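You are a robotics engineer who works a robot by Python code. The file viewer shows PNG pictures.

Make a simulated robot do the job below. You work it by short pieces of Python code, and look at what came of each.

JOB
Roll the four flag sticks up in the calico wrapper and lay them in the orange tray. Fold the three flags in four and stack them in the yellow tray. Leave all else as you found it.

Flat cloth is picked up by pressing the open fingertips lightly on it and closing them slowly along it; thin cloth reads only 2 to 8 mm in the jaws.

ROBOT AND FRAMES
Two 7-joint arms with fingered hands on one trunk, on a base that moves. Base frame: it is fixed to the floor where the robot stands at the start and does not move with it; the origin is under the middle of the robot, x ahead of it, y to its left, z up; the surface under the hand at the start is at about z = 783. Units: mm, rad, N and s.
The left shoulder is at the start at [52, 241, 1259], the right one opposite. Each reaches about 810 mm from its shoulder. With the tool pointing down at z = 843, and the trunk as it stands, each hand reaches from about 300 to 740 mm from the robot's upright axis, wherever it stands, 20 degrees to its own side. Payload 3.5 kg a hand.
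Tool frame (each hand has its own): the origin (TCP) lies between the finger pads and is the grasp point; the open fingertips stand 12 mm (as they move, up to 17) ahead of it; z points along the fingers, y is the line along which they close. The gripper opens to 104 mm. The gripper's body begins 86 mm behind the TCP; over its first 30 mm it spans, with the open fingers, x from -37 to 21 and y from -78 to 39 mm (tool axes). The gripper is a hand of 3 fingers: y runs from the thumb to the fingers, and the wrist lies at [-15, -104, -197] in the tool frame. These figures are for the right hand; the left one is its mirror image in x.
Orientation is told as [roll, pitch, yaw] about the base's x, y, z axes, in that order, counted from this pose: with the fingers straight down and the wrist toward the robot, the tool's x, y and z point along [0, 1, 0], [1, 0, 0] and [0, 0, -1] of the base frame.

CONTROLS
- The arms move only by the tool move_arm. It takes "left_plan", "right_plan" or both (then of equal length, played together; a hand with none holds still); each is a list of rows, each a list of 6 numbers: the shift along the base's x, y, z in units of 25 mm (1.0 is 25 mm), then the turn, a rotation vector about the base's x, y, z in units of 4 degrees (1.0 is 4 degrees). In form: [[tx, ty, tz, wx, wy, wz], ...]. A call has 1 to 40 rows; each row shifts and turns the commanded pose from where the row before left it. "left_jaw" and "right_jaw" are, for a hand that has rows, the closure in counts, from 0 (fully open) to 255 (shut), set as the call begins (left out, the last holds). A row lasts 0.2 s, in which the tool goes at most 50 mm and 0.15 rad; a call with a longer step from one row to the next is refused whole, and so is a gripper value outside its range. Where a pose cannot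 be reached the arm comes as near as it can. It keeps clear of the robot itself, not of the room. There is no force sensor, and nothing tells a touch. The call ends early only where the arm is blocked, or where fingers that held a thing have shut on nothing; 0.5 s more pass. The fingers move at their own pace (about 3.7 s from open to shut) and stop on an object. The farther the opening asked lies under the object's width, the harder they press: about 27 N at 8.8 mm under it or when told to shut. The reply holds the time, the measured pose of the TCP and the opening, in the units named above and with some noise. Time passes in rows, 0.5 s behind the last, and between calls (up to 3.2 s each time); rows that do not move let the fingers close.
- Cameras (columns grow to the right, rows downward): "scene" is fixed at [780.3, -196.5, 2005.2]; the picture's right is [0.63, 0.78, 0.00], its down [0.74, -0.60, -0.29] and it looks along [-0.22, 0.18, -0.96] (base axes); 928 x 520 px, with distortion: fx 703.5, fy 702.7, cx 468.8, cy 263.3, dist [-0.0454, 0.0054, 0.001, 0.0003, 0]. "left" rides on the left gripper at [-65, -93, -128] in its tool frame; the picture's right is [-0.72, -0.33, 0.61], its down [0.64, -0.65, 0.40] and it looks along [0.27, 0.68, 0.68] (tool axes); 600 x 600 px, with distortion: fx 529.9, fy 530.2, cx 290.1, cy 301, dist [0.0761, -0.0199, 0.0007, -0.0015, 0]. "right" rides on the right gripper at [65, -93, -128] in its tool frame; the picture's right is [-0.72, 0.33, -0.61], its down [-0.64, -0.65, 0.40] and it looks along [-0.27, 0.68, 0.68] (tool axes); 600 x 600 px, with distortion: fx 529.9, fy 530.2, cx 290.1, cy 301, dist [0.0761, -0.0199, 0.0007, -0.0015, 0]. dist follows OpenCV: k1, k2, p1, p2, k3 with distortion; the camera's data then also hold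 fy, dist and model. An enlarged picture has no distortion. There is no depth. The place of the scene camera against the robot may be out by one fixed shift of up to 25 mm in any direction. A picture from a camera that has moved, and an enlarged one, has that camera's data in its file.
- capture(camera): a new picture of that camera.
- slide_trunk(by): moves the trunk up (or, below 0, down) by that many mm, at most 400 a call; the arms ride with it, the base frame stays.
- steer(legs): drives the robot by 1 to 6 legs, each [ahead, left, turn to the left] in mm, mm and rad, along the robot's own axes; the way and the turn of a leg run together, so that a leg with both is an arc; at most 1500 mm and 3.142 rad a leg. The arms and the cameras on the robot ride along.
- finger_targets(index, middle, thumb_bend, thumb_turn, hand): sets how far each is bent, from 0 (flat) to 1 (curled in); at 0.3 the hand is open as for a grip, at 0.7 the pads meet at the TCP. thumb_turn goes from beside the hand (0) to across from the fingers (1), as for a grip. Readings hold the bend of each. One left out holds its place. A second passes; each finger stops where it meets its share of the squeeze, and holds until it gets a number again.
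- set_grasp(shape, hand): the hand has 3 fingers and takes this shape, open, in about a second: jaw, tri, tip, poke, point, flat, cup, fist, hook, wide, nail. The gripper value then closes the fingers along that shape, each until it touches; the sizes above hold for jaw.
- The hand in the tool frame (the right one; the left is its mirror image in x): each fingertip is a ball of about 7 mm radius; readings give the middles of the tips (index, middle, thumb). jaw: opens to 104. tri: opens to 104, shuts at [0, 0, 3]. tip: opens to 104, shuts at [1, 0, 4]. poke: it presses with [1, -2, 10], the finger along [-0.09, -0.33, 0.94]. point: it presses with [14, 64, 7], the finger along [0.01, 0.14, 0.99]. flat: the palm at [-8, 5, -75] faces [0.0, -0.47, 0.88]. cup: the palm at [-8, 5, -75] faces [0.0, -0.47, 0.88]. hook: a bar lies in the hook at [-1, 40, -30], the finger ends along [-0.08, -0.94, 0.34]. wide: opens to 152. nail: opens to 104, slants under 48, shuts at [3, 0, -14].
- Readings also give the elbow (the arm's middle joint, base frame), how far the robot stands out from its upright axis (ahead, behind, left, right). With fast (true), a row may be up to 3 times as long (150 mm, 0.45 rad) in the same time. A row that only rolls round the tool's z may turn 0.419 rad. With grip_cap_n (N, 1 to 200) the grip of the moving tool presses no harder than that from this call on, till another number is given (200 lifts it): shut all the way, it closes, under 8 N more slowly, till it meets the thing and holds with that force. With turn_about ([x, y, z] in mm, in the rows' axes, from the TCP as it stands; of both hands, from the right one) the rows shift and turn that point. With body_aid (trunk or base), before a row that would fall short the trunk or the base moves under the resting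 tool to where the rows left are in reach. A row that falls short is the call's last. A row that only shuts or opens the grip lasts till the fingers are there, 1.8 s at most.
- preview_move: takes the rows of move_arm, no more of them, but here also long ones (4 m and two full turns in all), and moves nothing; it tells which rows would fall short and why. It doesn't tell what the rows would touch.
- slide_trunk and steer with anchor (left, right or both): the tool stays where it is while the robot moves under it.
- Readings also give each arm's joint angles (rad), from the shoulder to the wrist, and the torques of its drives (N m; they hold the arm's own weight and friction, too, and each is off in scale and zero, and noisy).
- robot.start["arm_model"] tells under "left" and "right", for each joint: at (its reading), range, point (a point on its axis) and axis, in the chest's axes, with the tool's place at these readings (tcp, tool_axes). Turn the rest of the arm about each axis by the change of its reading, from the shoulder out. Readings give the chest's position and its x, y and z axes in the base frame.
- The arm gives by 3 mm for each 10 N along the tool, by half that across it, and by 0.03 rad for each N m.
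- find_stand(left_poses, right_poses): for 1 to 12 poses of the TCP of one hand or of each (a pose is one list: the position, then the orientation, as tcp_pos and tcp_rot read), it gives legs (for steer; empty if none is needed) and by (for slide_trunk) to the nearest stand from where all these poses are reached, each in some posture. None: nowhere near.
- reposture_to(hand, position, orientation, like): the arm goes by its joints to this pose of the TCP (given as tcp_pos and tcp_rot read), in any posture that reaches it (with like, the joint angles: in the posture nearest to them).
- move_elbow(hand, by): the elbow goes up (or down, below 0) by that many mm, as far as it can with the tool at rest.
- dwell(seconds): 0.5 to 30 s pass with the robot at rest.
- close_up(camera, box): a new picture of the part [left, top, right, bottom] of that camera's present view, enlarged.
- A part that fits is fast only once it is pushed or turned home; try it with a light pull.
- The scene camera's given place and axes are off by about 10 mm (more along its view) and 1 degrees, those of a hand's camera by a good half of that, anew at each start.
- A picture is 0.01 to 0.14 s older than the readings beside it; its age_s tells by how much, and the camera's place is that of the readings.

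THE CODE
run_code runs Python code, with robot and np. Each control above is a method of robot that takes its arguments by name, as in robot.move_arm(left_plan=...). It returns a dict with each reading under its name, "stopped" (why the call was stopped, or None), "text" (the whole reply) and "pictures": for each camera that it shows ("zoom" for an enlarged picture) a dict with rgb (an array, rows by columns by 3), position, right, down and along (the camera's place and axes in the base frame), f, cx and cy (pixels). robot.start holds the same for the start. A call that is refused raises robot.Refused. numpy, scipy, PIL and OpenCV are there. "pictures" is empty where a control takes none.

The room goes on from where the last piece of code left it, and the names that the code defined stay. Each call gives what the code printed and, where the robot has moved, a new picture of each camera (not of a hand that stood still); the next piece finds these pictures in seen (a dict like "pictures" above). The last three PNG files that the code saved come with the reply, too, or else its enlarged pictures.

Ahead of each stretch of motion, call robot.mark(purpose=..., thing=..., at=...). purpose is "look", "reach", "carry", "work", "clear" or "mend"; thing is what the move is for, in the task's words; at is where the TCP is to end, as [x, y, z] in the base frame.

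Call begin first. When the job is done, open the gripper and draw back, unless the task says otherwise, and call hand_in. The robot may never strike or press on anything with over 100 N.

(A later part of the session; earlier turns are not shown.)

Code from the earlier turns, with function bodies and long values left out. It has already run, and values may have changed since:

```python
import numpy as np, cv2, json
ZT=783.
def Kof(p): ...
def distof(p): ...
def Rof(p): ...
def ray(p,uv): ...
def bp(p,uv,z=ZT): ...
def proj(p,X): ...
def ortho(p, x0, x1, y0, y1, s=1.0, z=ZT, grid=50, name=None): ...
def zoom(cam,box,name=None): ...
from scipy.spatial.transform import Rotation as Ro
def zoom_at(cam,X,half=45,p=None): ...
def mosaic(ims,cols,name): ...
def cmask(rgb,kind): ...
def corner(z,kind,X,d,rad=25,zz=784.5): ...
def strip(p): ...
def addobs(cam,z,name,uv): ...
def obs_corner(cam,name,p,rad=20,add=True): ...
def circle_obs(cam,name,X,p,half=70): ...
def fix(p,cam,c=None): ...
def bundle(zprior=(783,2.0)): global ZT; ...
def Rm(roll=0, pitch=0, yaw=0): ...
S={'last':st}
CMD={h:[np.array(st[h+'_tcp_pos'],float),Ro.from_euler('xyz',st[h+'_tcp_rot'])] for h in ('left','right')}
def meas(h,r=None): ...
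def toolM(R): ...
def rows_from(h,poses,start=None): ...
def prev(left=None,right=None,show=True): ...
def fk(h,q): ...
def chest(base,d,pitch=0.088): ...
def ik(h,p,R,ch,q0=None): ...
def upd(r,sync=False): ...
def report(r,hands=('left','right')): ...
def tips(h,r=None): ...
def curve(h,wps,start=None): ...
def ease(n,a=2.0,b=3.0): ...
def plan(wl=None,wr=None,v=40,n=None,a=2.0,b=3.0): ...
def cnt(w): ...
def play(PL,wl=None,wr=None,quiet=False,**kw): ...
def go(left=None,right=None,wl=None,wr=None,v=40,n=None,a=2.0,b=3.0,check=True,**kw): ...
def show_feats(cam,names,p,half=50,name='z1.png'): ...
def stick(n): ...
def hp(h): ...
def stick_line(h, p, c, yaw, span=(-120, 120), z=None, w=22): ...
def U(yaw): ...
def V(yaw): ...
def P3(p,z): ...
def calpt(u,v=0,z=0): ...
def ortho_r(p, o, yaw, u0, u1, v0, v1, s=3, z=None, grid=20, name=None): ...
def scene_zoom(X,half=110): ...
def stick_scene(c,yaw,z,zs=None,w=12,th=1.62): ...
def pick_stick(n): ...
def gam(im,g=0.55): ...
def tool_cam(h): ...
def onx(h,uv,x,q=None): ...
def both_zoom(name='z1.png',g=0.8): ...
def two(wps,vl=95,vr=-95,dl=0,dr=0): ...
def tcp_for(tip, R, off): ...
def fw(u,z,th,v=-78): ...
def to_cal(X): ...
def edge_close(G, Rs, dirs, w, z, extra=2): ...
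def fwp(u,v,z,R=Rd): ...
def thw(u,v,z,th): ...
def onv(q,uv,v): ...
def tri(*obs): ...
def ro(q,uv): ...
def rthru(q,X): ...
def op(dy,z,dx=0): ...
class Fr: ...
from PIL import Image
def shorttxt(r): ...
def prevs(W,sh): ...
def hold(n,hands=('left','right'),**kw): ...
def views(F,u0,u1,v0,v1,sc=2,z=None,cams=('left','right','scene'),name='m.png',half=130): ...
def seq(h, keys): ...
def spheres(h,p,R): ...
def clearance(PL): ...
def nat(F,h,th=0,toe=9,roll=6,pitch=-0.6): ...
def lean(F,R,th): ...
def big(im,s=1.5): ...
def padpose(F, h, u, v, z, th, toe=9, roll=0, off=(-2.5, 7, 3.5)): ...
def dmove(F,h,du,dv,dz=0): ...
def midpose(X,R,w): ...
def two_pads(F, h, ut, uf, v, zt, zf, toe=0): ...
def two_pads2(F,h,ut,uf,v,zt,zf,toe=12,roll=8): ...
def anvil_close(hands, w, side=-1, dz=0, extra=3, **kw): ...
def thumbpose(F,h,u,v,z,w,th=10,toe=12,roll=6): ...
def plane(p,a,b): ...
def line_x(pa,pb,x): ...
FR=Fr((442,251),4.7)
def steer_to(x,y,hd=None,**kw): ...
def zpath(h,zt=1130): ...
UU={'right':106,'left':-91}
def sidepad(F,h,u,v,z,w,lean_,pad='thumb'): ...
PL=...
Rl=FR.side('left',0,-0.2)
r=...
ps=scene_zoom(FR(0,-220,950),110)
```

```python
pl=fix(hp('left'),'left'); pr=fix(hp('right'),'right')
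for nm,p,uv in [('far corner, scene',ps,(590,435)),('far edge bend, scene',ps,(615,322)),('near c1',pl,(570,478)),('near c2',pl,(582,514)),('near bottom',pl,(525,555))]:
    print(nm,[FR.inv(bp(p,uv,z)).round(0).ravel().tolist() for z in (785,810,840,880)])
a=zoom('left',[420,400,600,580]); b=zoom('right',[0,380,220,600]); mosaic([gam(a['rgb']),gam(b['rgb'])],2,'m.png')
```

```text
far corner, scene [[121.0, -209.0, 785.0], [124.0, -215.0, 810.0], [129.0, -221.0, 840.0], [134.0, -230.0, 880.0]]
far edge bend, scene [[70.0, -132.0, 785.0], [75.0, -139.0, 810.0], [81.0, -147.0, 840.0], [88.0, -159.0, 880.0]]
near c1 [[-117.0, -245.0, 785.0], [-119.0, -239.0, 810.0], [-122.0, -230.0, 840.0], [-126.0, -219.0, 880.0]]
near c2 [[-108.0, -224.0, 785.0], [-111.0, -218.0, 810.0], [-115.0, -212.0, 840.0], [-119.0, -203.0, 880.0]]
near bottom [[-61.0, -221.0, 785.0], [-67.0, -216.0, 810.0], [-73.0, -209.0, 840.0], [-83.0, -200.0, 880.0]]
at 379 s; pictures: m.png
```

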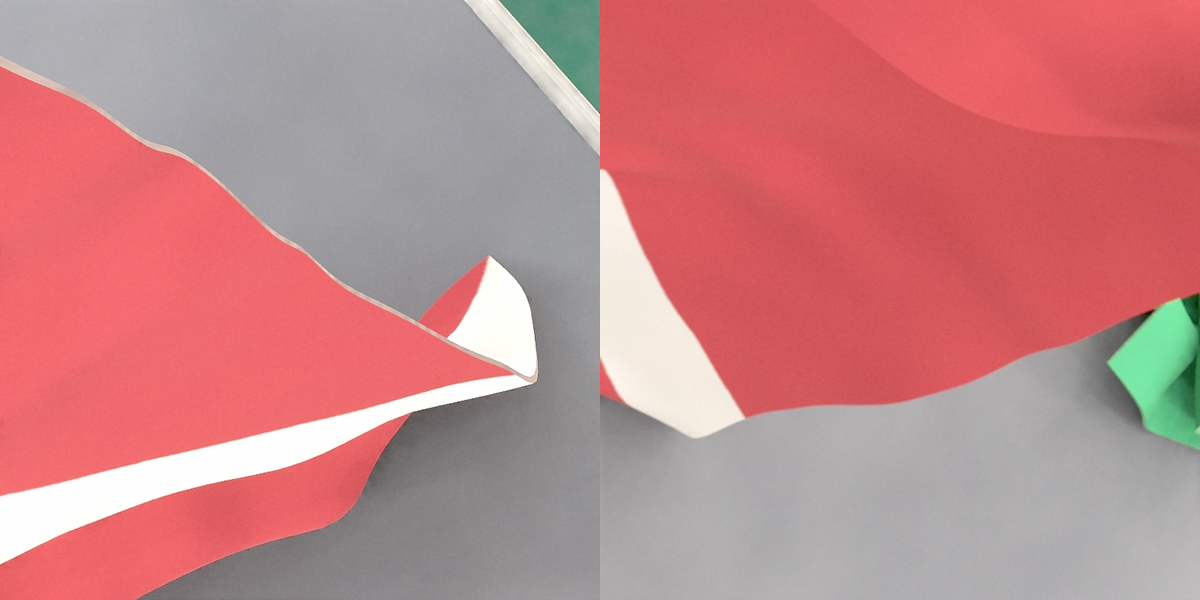

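```python
r=go(left=[(FR(-91,-232,1135),Rl)],right=[(FR(109,-232,1140),CMD['right'][1])],v=25)
ps=scene_zoom(FR(0,-220,950),110); Image.fromarray(ps['rgb']).save('z.png')
```

```text
left t=380.5 [ 370.2   13.5 1134.7] rpy [  0.2  -0.3 -85.2] err [-0.1  1.2 -0.3] w 4.4 tips [[365.3, -1.0, 1132.4], [381.6, 6.9, 1129.9], [367.9, 16.8, 1133.1]] elbow [370.0, 389.0, 1254.0]
right t=380.5 [ 569.4   29.7 1140.2] rpy [ 0.2 -0.4 94.6] err [-0.2  1.   0.2] w 0.0 tips [[562.9, 38.5, 1137.1], [581.0, 33.6, 1136.8], [570.7, 21.7, 1137.0]] elbow [398.0, -199.0, 1179.0]
at 381 s; pictures: scene, right, left, z.png
```

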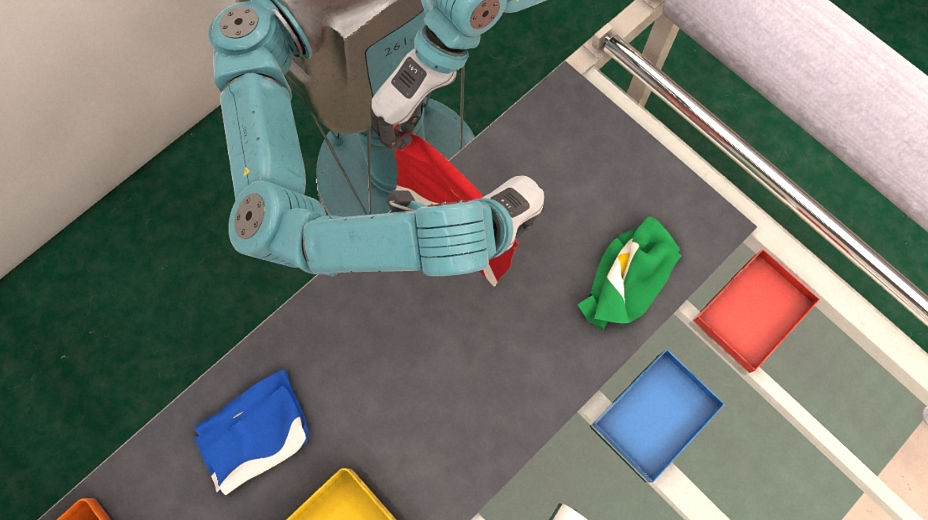

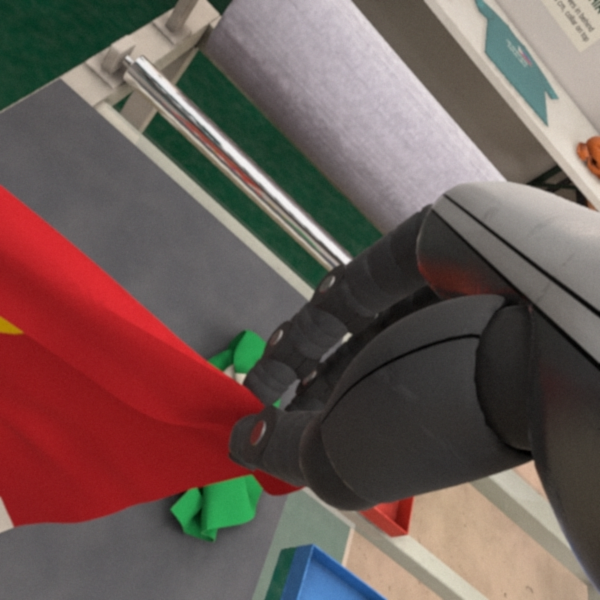

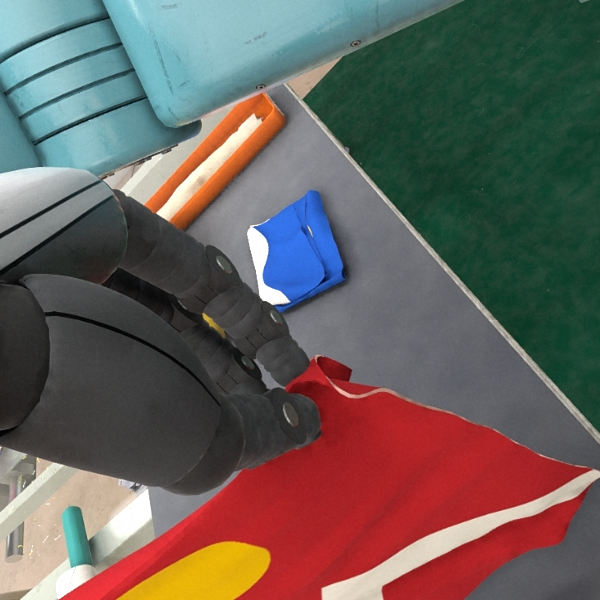

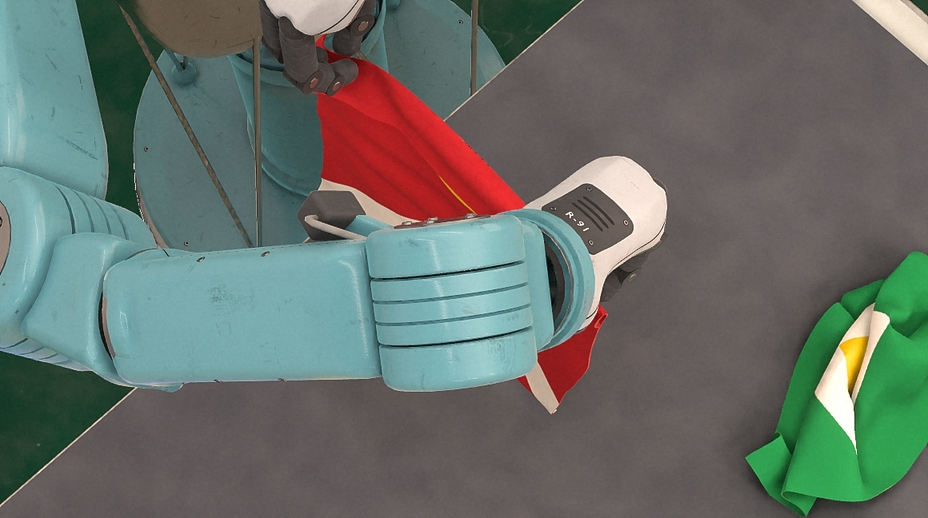

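```python
pl=fix(hp('left'),'left'); pr=fix(hp('right'),'right')
a=fix(zoom('left',[420,420,600,600]),'left'); b=fix(zoom('right',[0,400,200,600]),'right'); mosaic([gam(a['rgb']),gam(b['rgb'])],2,'m.png')
for nm,p,uv in [('far corner, scene',ps,(553,413)),('near corner',pl,(599,472)),('near stripe start (scene)',ps,(322,180))]:
    print(nm,[FR.inv(bp(p,uv,z)).round(0).ravel().tolist() for z in (785,810,840,880)])
```

```text
far corner, scene [[89.0, -217.0, 785.0], [93.0, -223.0, 810.0], [98.0, -229.0, 840.0], [105.0, -238.0, 880.0]]
near corner [[-132.0, -261.0, 785.0], [-133.0, -255.0, 810.0], [-135.0, -247.0, 840.0], [-137.0, -237.0, 880.0]]
near stripe start (scene) [[-175.0, -214.0, 785.0], [-166.0, -220.0, 810.0], [-154.0, -226.0, 840.0], [-138.0, -235.0, 880.0]]
at 381 s; pictures: m.png
```

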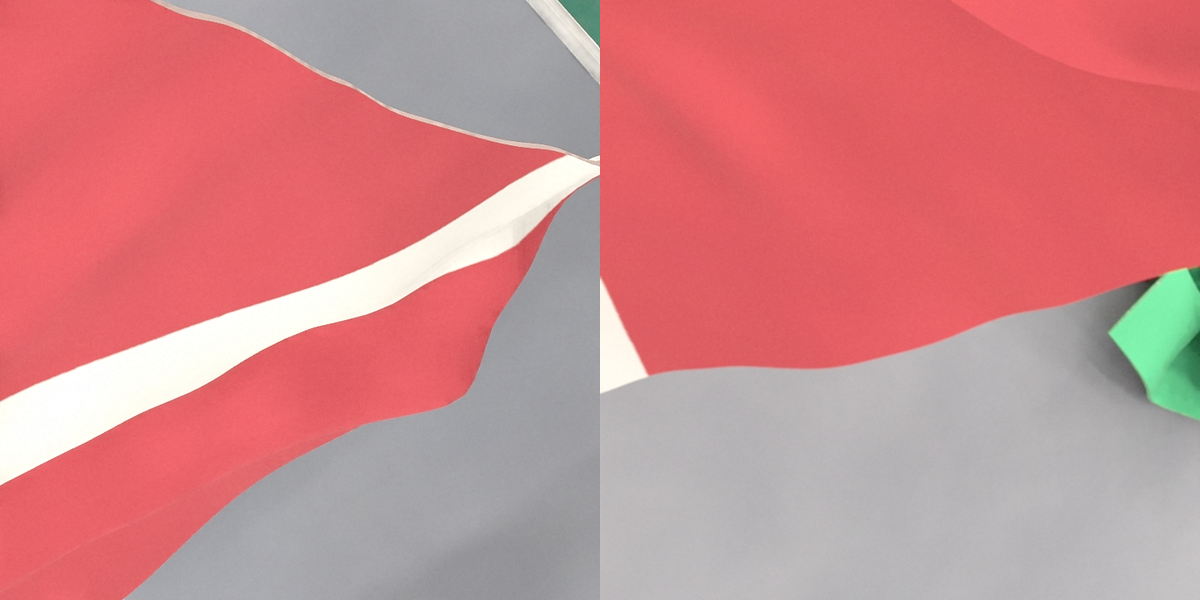

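```python
Rr=CMD['right'][1]; UU={'right':109,'left':-91}; DZ={'right':0,'left':-27}; RR={'left':Rl,'right':Rr}
W={h:[(FR(UU[h],-225,1128+DZ[h]),RR[h]),(FR(UU[h],-185,1092+DZ[h]),RR[h]),(FR(UU[h],-95,1072+DZ[h]),RR[h]),(FR(UU[h],25,1003+DZ[h]),RR[h]),(FR(UU[h],20,950+DZ[h]),RR[h])] for h in UU}
r=go(W['left'],W['right'],v=24)
views(FR,-160,160,-240,80,sc=2.6,z=ZT+1.5,half=110,cams=('left','scene'))
```

```text
left t=385.2 [348.7 264.6 922.6] rpy [ -0.1  -0.1 -85.2] err [-1.   1.1 -0.4] w 4.4 tips [[343.8, 250.1, 920.2], [360.1, 258.0, 917.7], [346.4, 267.9, 921.0]] elbow [281.0, 640.0, 1113.0]
right t=385.2 [549.1 281.  949.9] rpy [ 0.1 -0.5 94.6] err [ 0.1  1.1 -0.1] w 0.0 tips [[542.6, 289.8, 946.8], [560.7, 284.9, 946.5], [550.4, 273.0, 946.7]] elbow [424.0, -55.0, 1096.0]
at 386 s; pictures: scene, right, left, m.png
```

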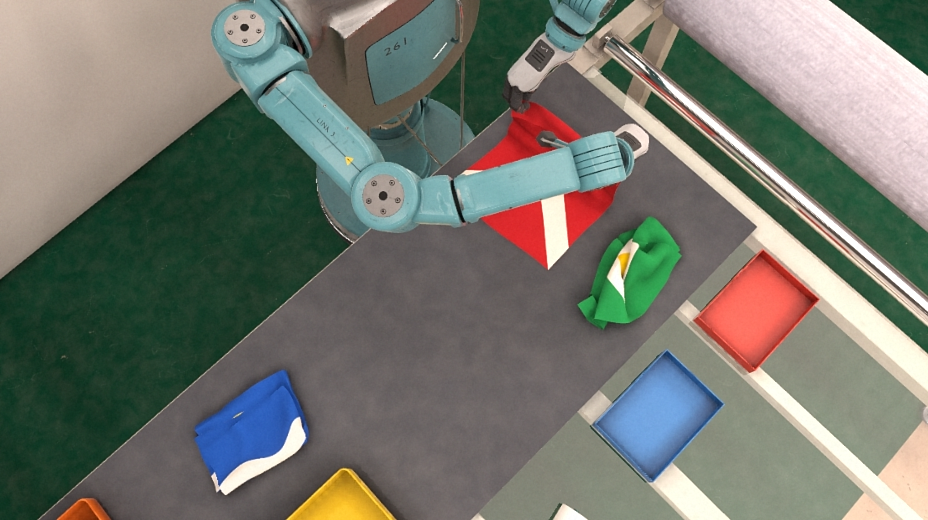

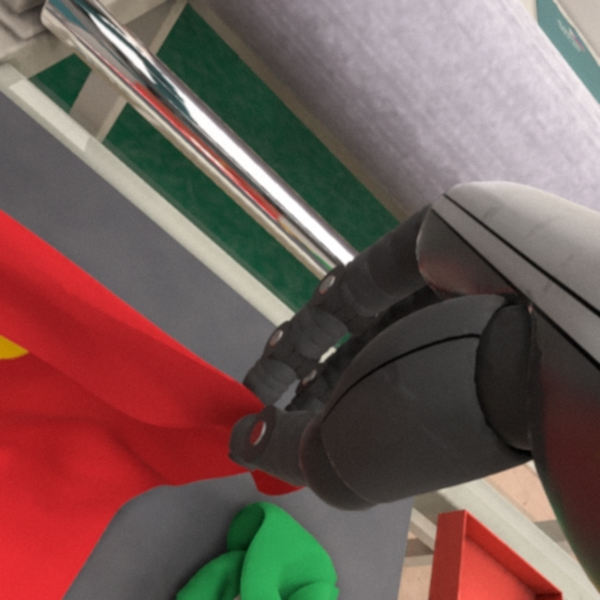

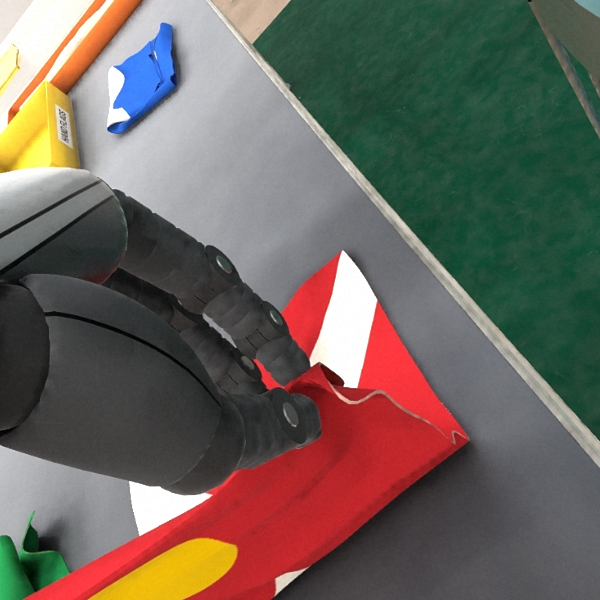

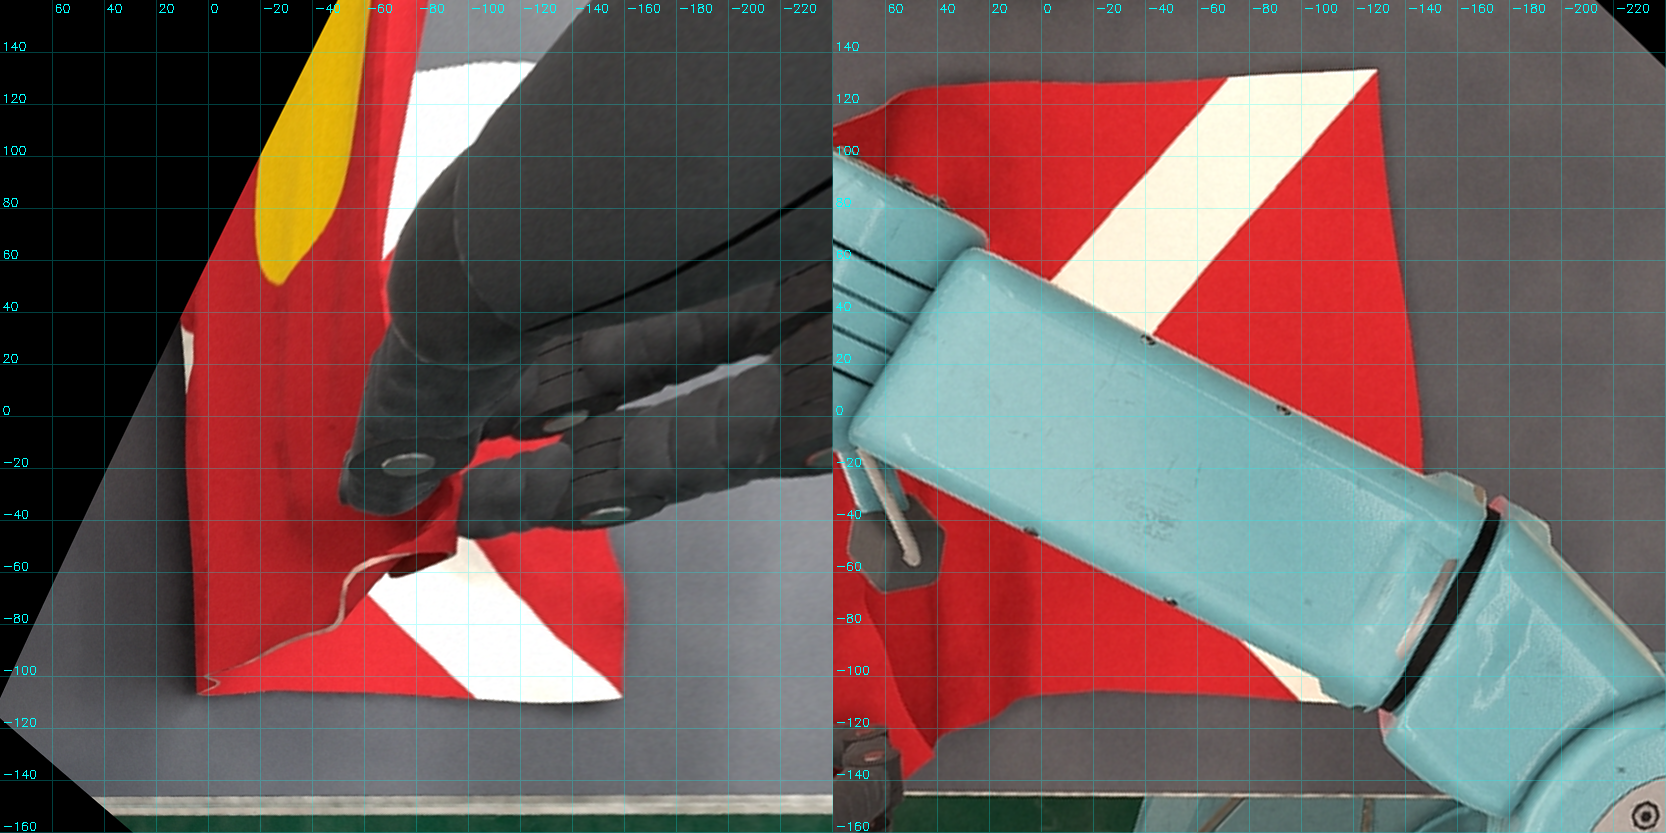

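```python
r=go(left=[(FR(-91,52,976),Rl)],right=[(FR(109,28,968),Rr)],v=16)
views(FR,-160,160,-240,80,sc=2.6,z=ZT+1.5,half=110,cams=('left','scene'))
```

```text
left t=387.6 [346.3 297.  975.9] rpy [ -0.1  -0.1 -85.2] err [-0.7  1.6 -0.1] w 4.4 tips [[341.4, 282.5, 973.5], [357.7, 290.4, 971.0], [344.0, 300.3, 974.3]] elbow [252.0, 662.0, 1139.0]
right t=387.6 [548.  288.5 968.5] rpy [ 0.1 -0.5 94.6] err [-0.3  0.7  0.5] w 0.0 tips [[541.5, 297.3, 965.4], [559.6, 292.4, 965.1], [549.3, 280.5, 965.3]] elbow [426.0, -47.0, 1106.0]
at 388 s; pictures: scene, right, left, m.png
```

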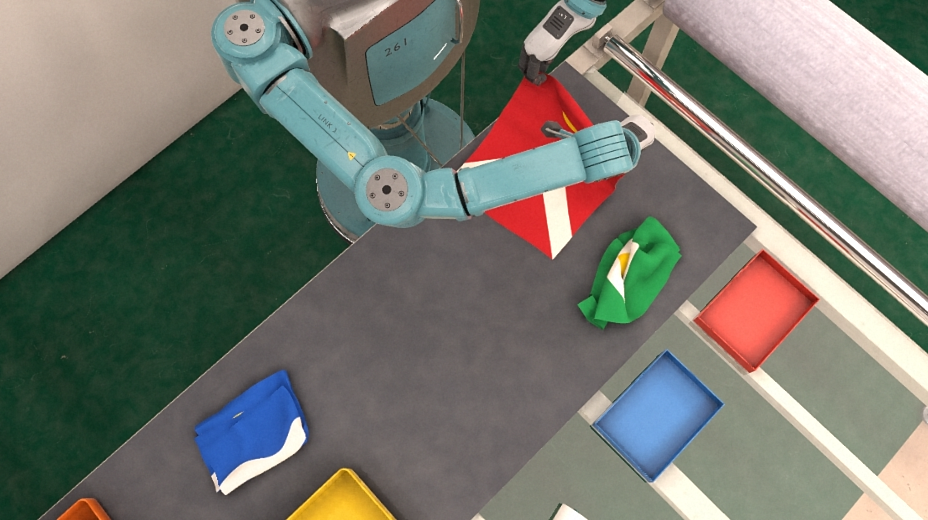

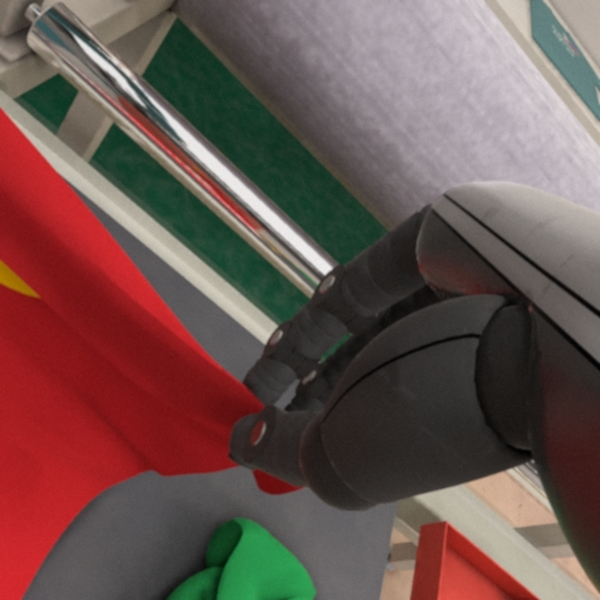

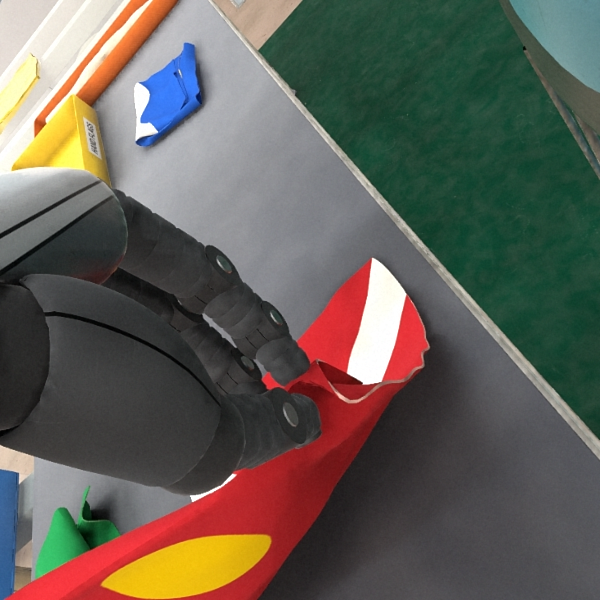

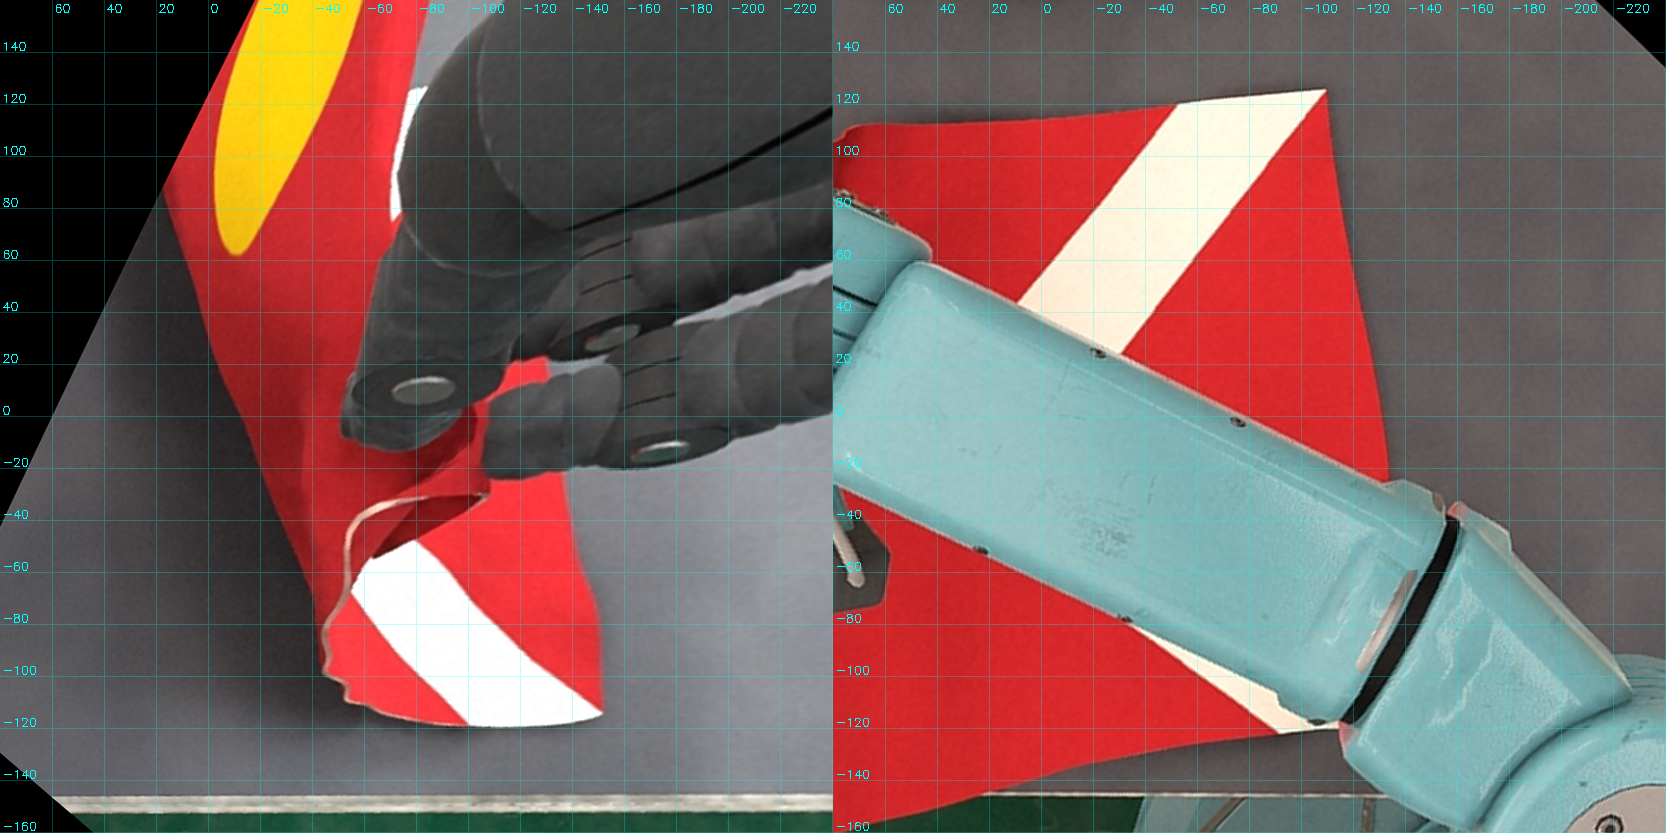

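```python
import inspect
print({h:(FR.inv(CMD[h][0]).round(1),CMD[h][1].as_euler('xyz',degrees=True).round(1)) for h in CMD})
report(S['last'])
ps=hp('scene'); Image.fromarray(ps['rgb']).save('a.png')
z=scene_zoom(FR(0,-40,ZT+60),150); Image.fromarray(z['rgb']).save('b.png')
mosaic([gam(hp('left')['rgb'],.8),gam(hp('right')['rgb'],.8)],2,'c.png')
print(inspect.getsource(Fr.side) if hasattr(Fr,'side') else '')
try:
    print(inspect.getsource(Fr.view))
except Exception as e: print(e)
```

```text
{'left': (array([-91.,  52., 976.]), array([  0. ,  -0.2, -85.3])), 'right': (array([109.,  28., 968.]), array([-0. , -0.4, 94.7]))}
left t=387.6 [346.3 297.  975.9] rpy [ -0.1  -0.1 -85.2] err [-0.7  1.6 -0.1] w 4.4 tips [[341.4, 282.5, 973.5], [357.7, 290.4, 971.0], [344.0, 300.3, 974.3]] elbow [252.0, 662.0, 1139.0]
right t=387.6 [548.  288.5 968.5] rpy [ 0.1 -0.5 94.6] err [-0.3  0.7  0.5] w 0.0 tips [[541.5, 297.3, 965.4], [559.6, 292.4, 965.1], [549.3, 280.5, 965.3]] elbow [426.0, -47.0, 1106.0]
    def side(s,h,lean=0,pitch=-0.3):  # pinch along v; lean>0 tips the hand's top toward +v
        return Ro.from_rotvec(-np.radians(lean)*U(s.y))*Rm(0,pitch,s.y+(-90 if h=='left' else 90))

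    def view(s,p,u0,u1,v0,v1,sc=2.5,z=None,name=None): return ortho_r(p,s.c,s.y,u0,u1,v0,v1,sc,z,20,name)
at 388 s; pictures: a.png, b.png, c.png
```

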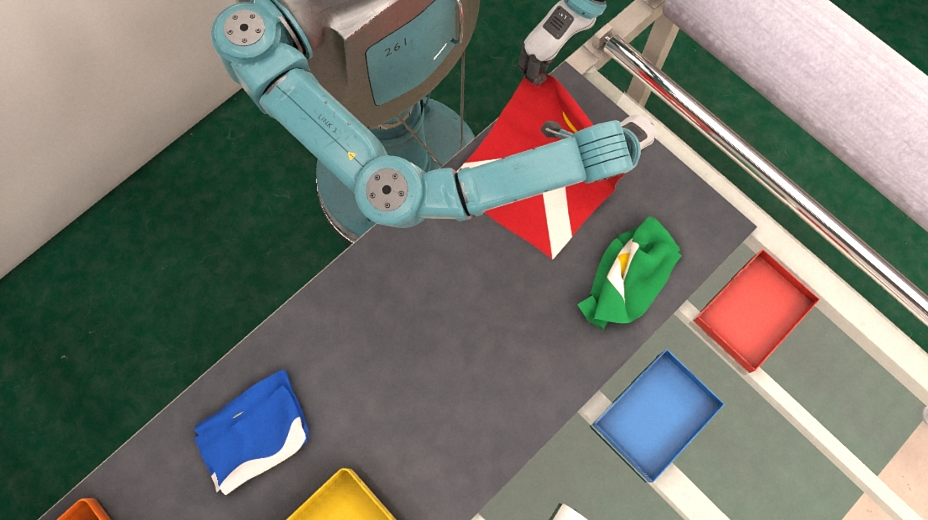

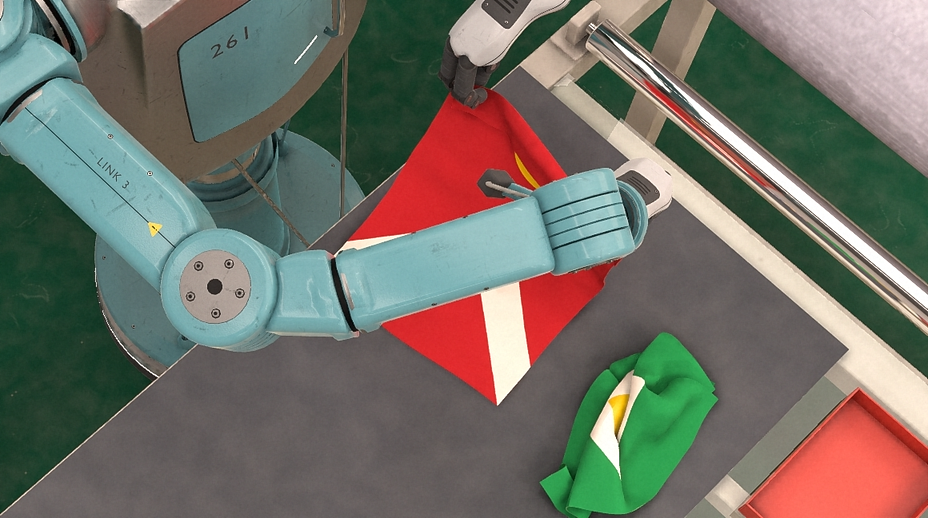

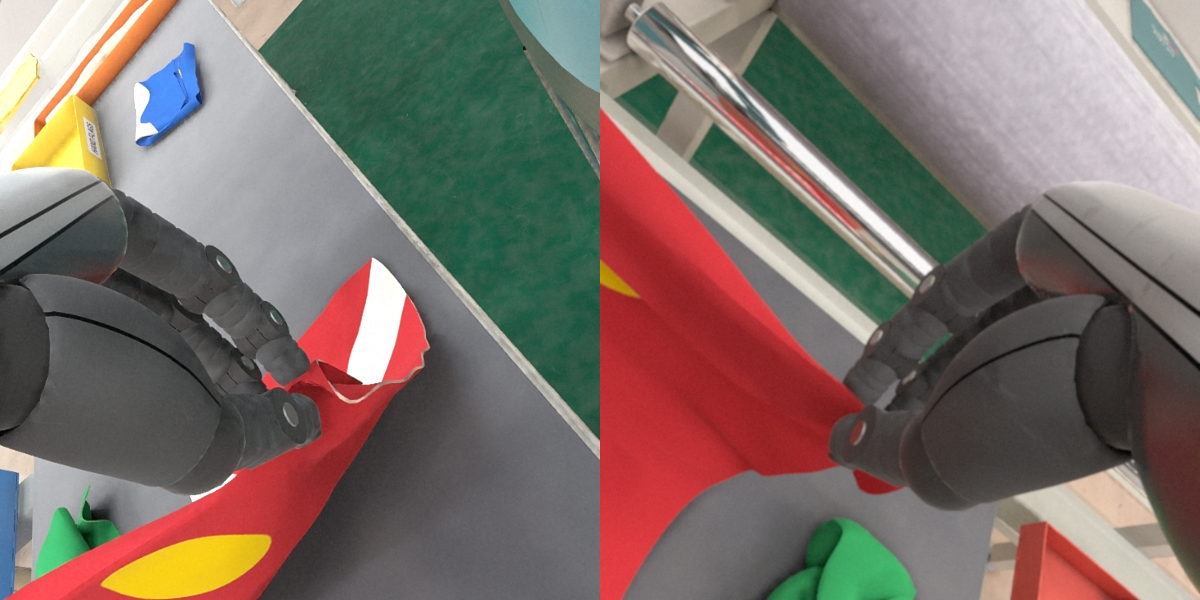

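```python
F2=Fr(FR(0,0,0)[:2],4.7+7)
def Rs(h,l,dy=7): return Ro.from_rotvec([0,0,np.radians(dy)])*FR.side(h,l,-0.3)
WL=[(FR(-98,48,925),Rs('left',-8,3)),(FR(-100,0,892),Rs('left',-14,6)),(FR(-103,-55,848),Rs('left',-20)),(FR(-105,-92,812),Rs('left',-20))]
WR=[(FR(100,60,925),Rs('right',-15,3)),(FR(95,26,892),Rs('right',-18,6)),(FR(91,-26,848),Rs('right',-20)),(FR(88,-62,812),Rs('right',-20))]
PL=plan(WL,WR,v=22)
print(len(PL['left']),shorttxt(prev(PL['left'],PL['right'],show=False)),clearance(PL))
views(FR,-150,160,-190,120,sc=2,cams=('left','scene'),half=150)
```

```text
15 OK [114, 111, 108, 104, 96, 93, 94, 94, 94, 94, 94, 94, 94, 94, 94]
at 388 s; pictures: scene, m.png
```

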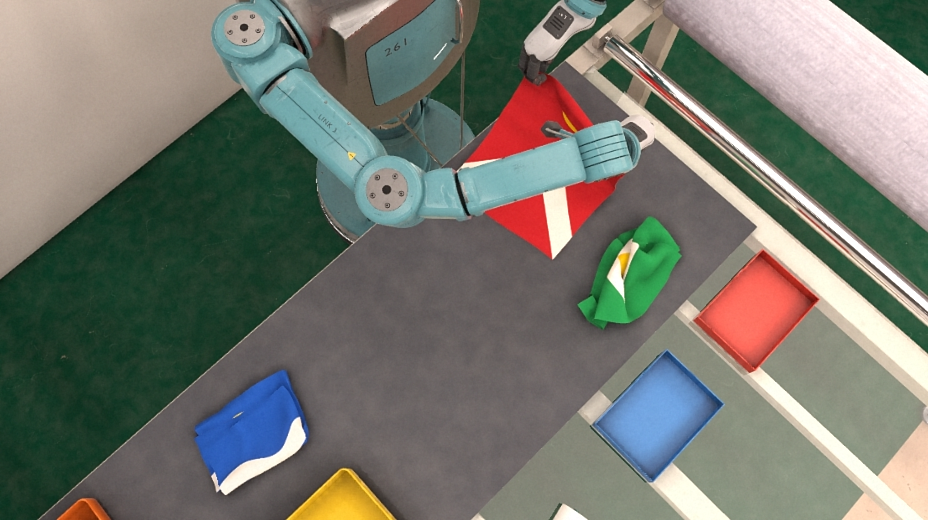

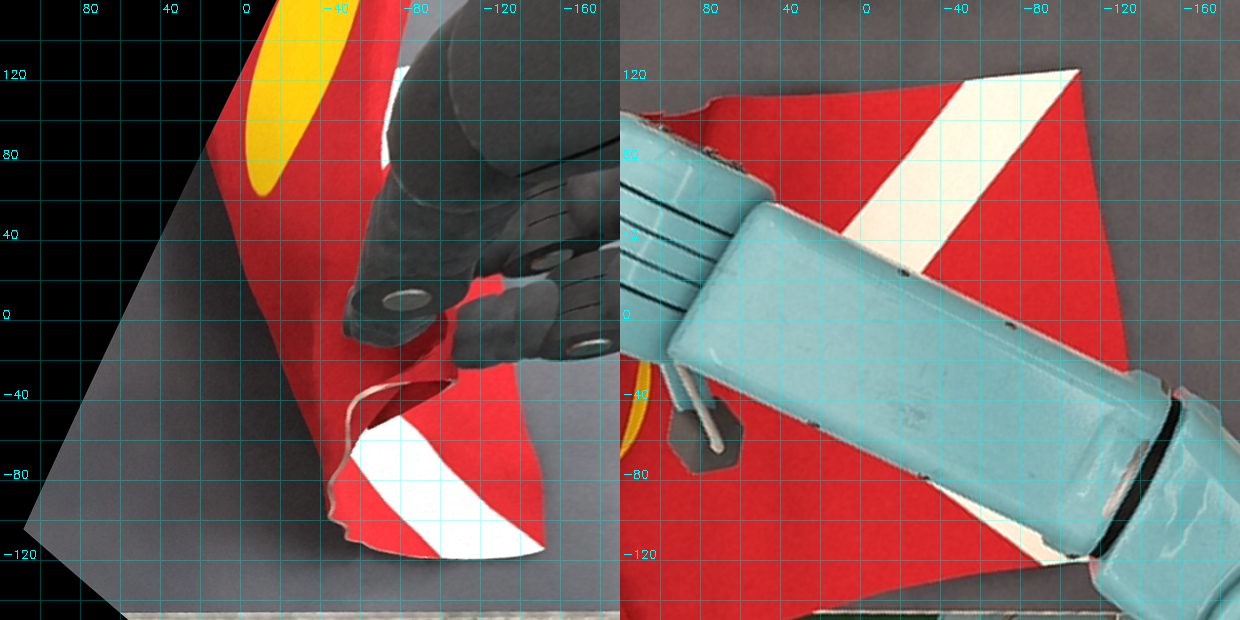

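```python
print({h:(FR.inv(CMD[h][0]).round(1)) for h in CMD}, S['last']['clock'])
robot.mark(purpose='work',thing='red flag',at=[float(x) for x in FR(-105,-100,800)])
go(WL[:3],WR[:3],v=22)
views(FR,-150,160,-190,120,sc=2,cams=('left','right','scene'),half=150)
```

```text
{'left': array([-91.,  52., 976.]), 'right': array([109.,  28., 968.])} 387.6
left t=390.8 [343.6 189.1 847.2] rpy [ -0.   19.7 -78.5] err [-0.3  1.4 -0.8] w 4.4 tips [[340.1, 175.8, 840.2], [355.3, 186.0, 840.1], [340.9, 192.5, 846.9]] elbow [376.0, 501.0, 1095.0]
right t=390.8 [534.5 233.2 848.6] rpy [ -0.2 -20.  101.8] err [-0.3  0.7  0.6] w 0.0 tips [[526.8, 241.6, 848.8], [545.2, 240.5, 846.4], [536.5, 226.9, 842.9]] elbow [386.0, -125.0, 990.0]
at 391 s; pictures: scene, right, left, m.png
```

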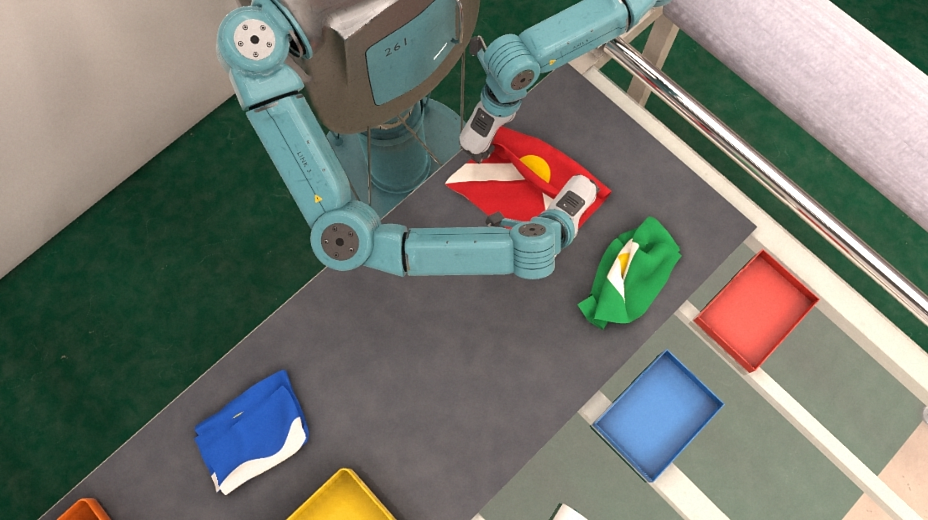

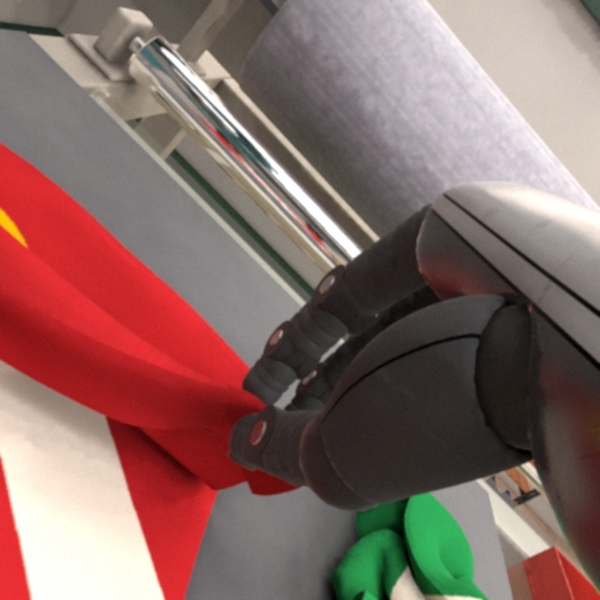

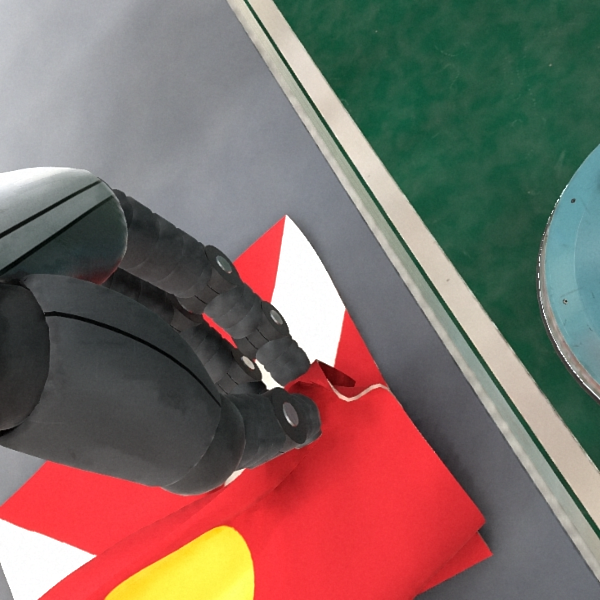

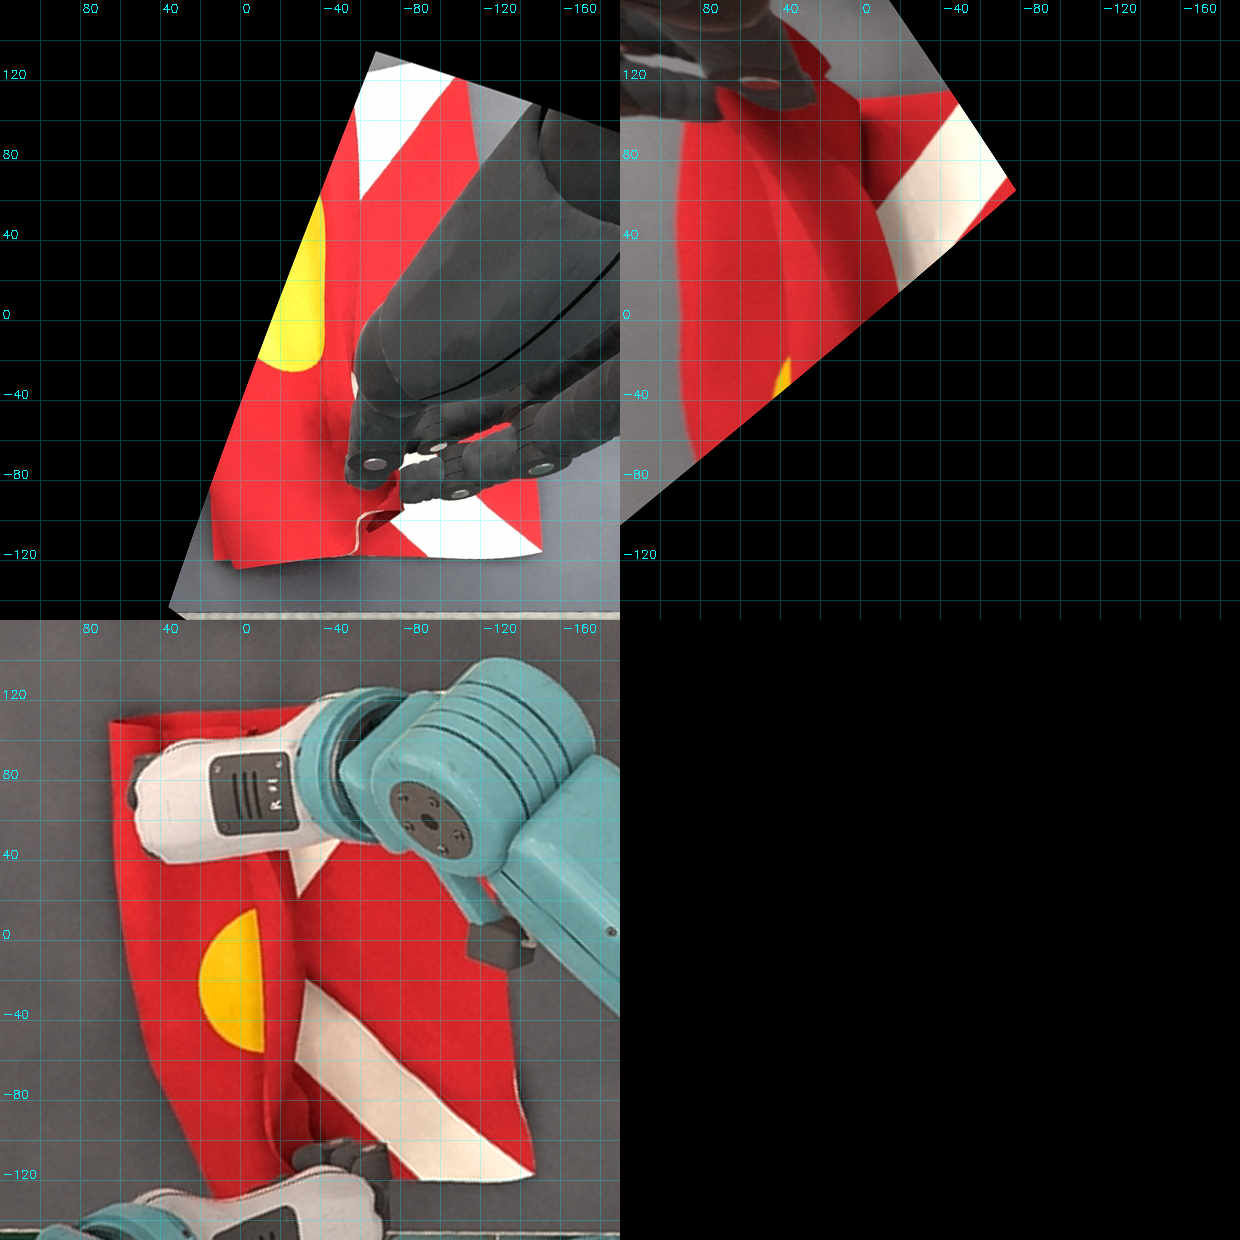

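```python
go([(FR(-105,-106,810),Rs('left',-20))],[(FR(88,-66,810),Rs('right',-20))],v=18)
views(FR,-150,160,-190,120,sc=2,cams=('left','right','scene'),half=150)
```

```text
left t=392.6 [345.8 138.2 809.6] rpy [  0.1  19.7 -78.5] err [-0.2  1.4 -0.4] w 4.4 tips [[342.3, 124.9, 802.6], [357.5, 135.0, 802.5], [343.1, 141.6, 809.3]] elbow [383.0, 448.0, 1068.0]
right t=392.6 [534.9 192.7 810.4] rpy [ -0.2 -20.1 101.7] err [-0.2  0.3  0.4] w 0.0 tips [[527.2, 201.2, 810.6], [545.7, 200.0, 808.2], [536.9, 186.4, 804.7]] elbow [371.0, -149.0, 976.0]
at 393 s; pictures: scene, right, left, m.png
```

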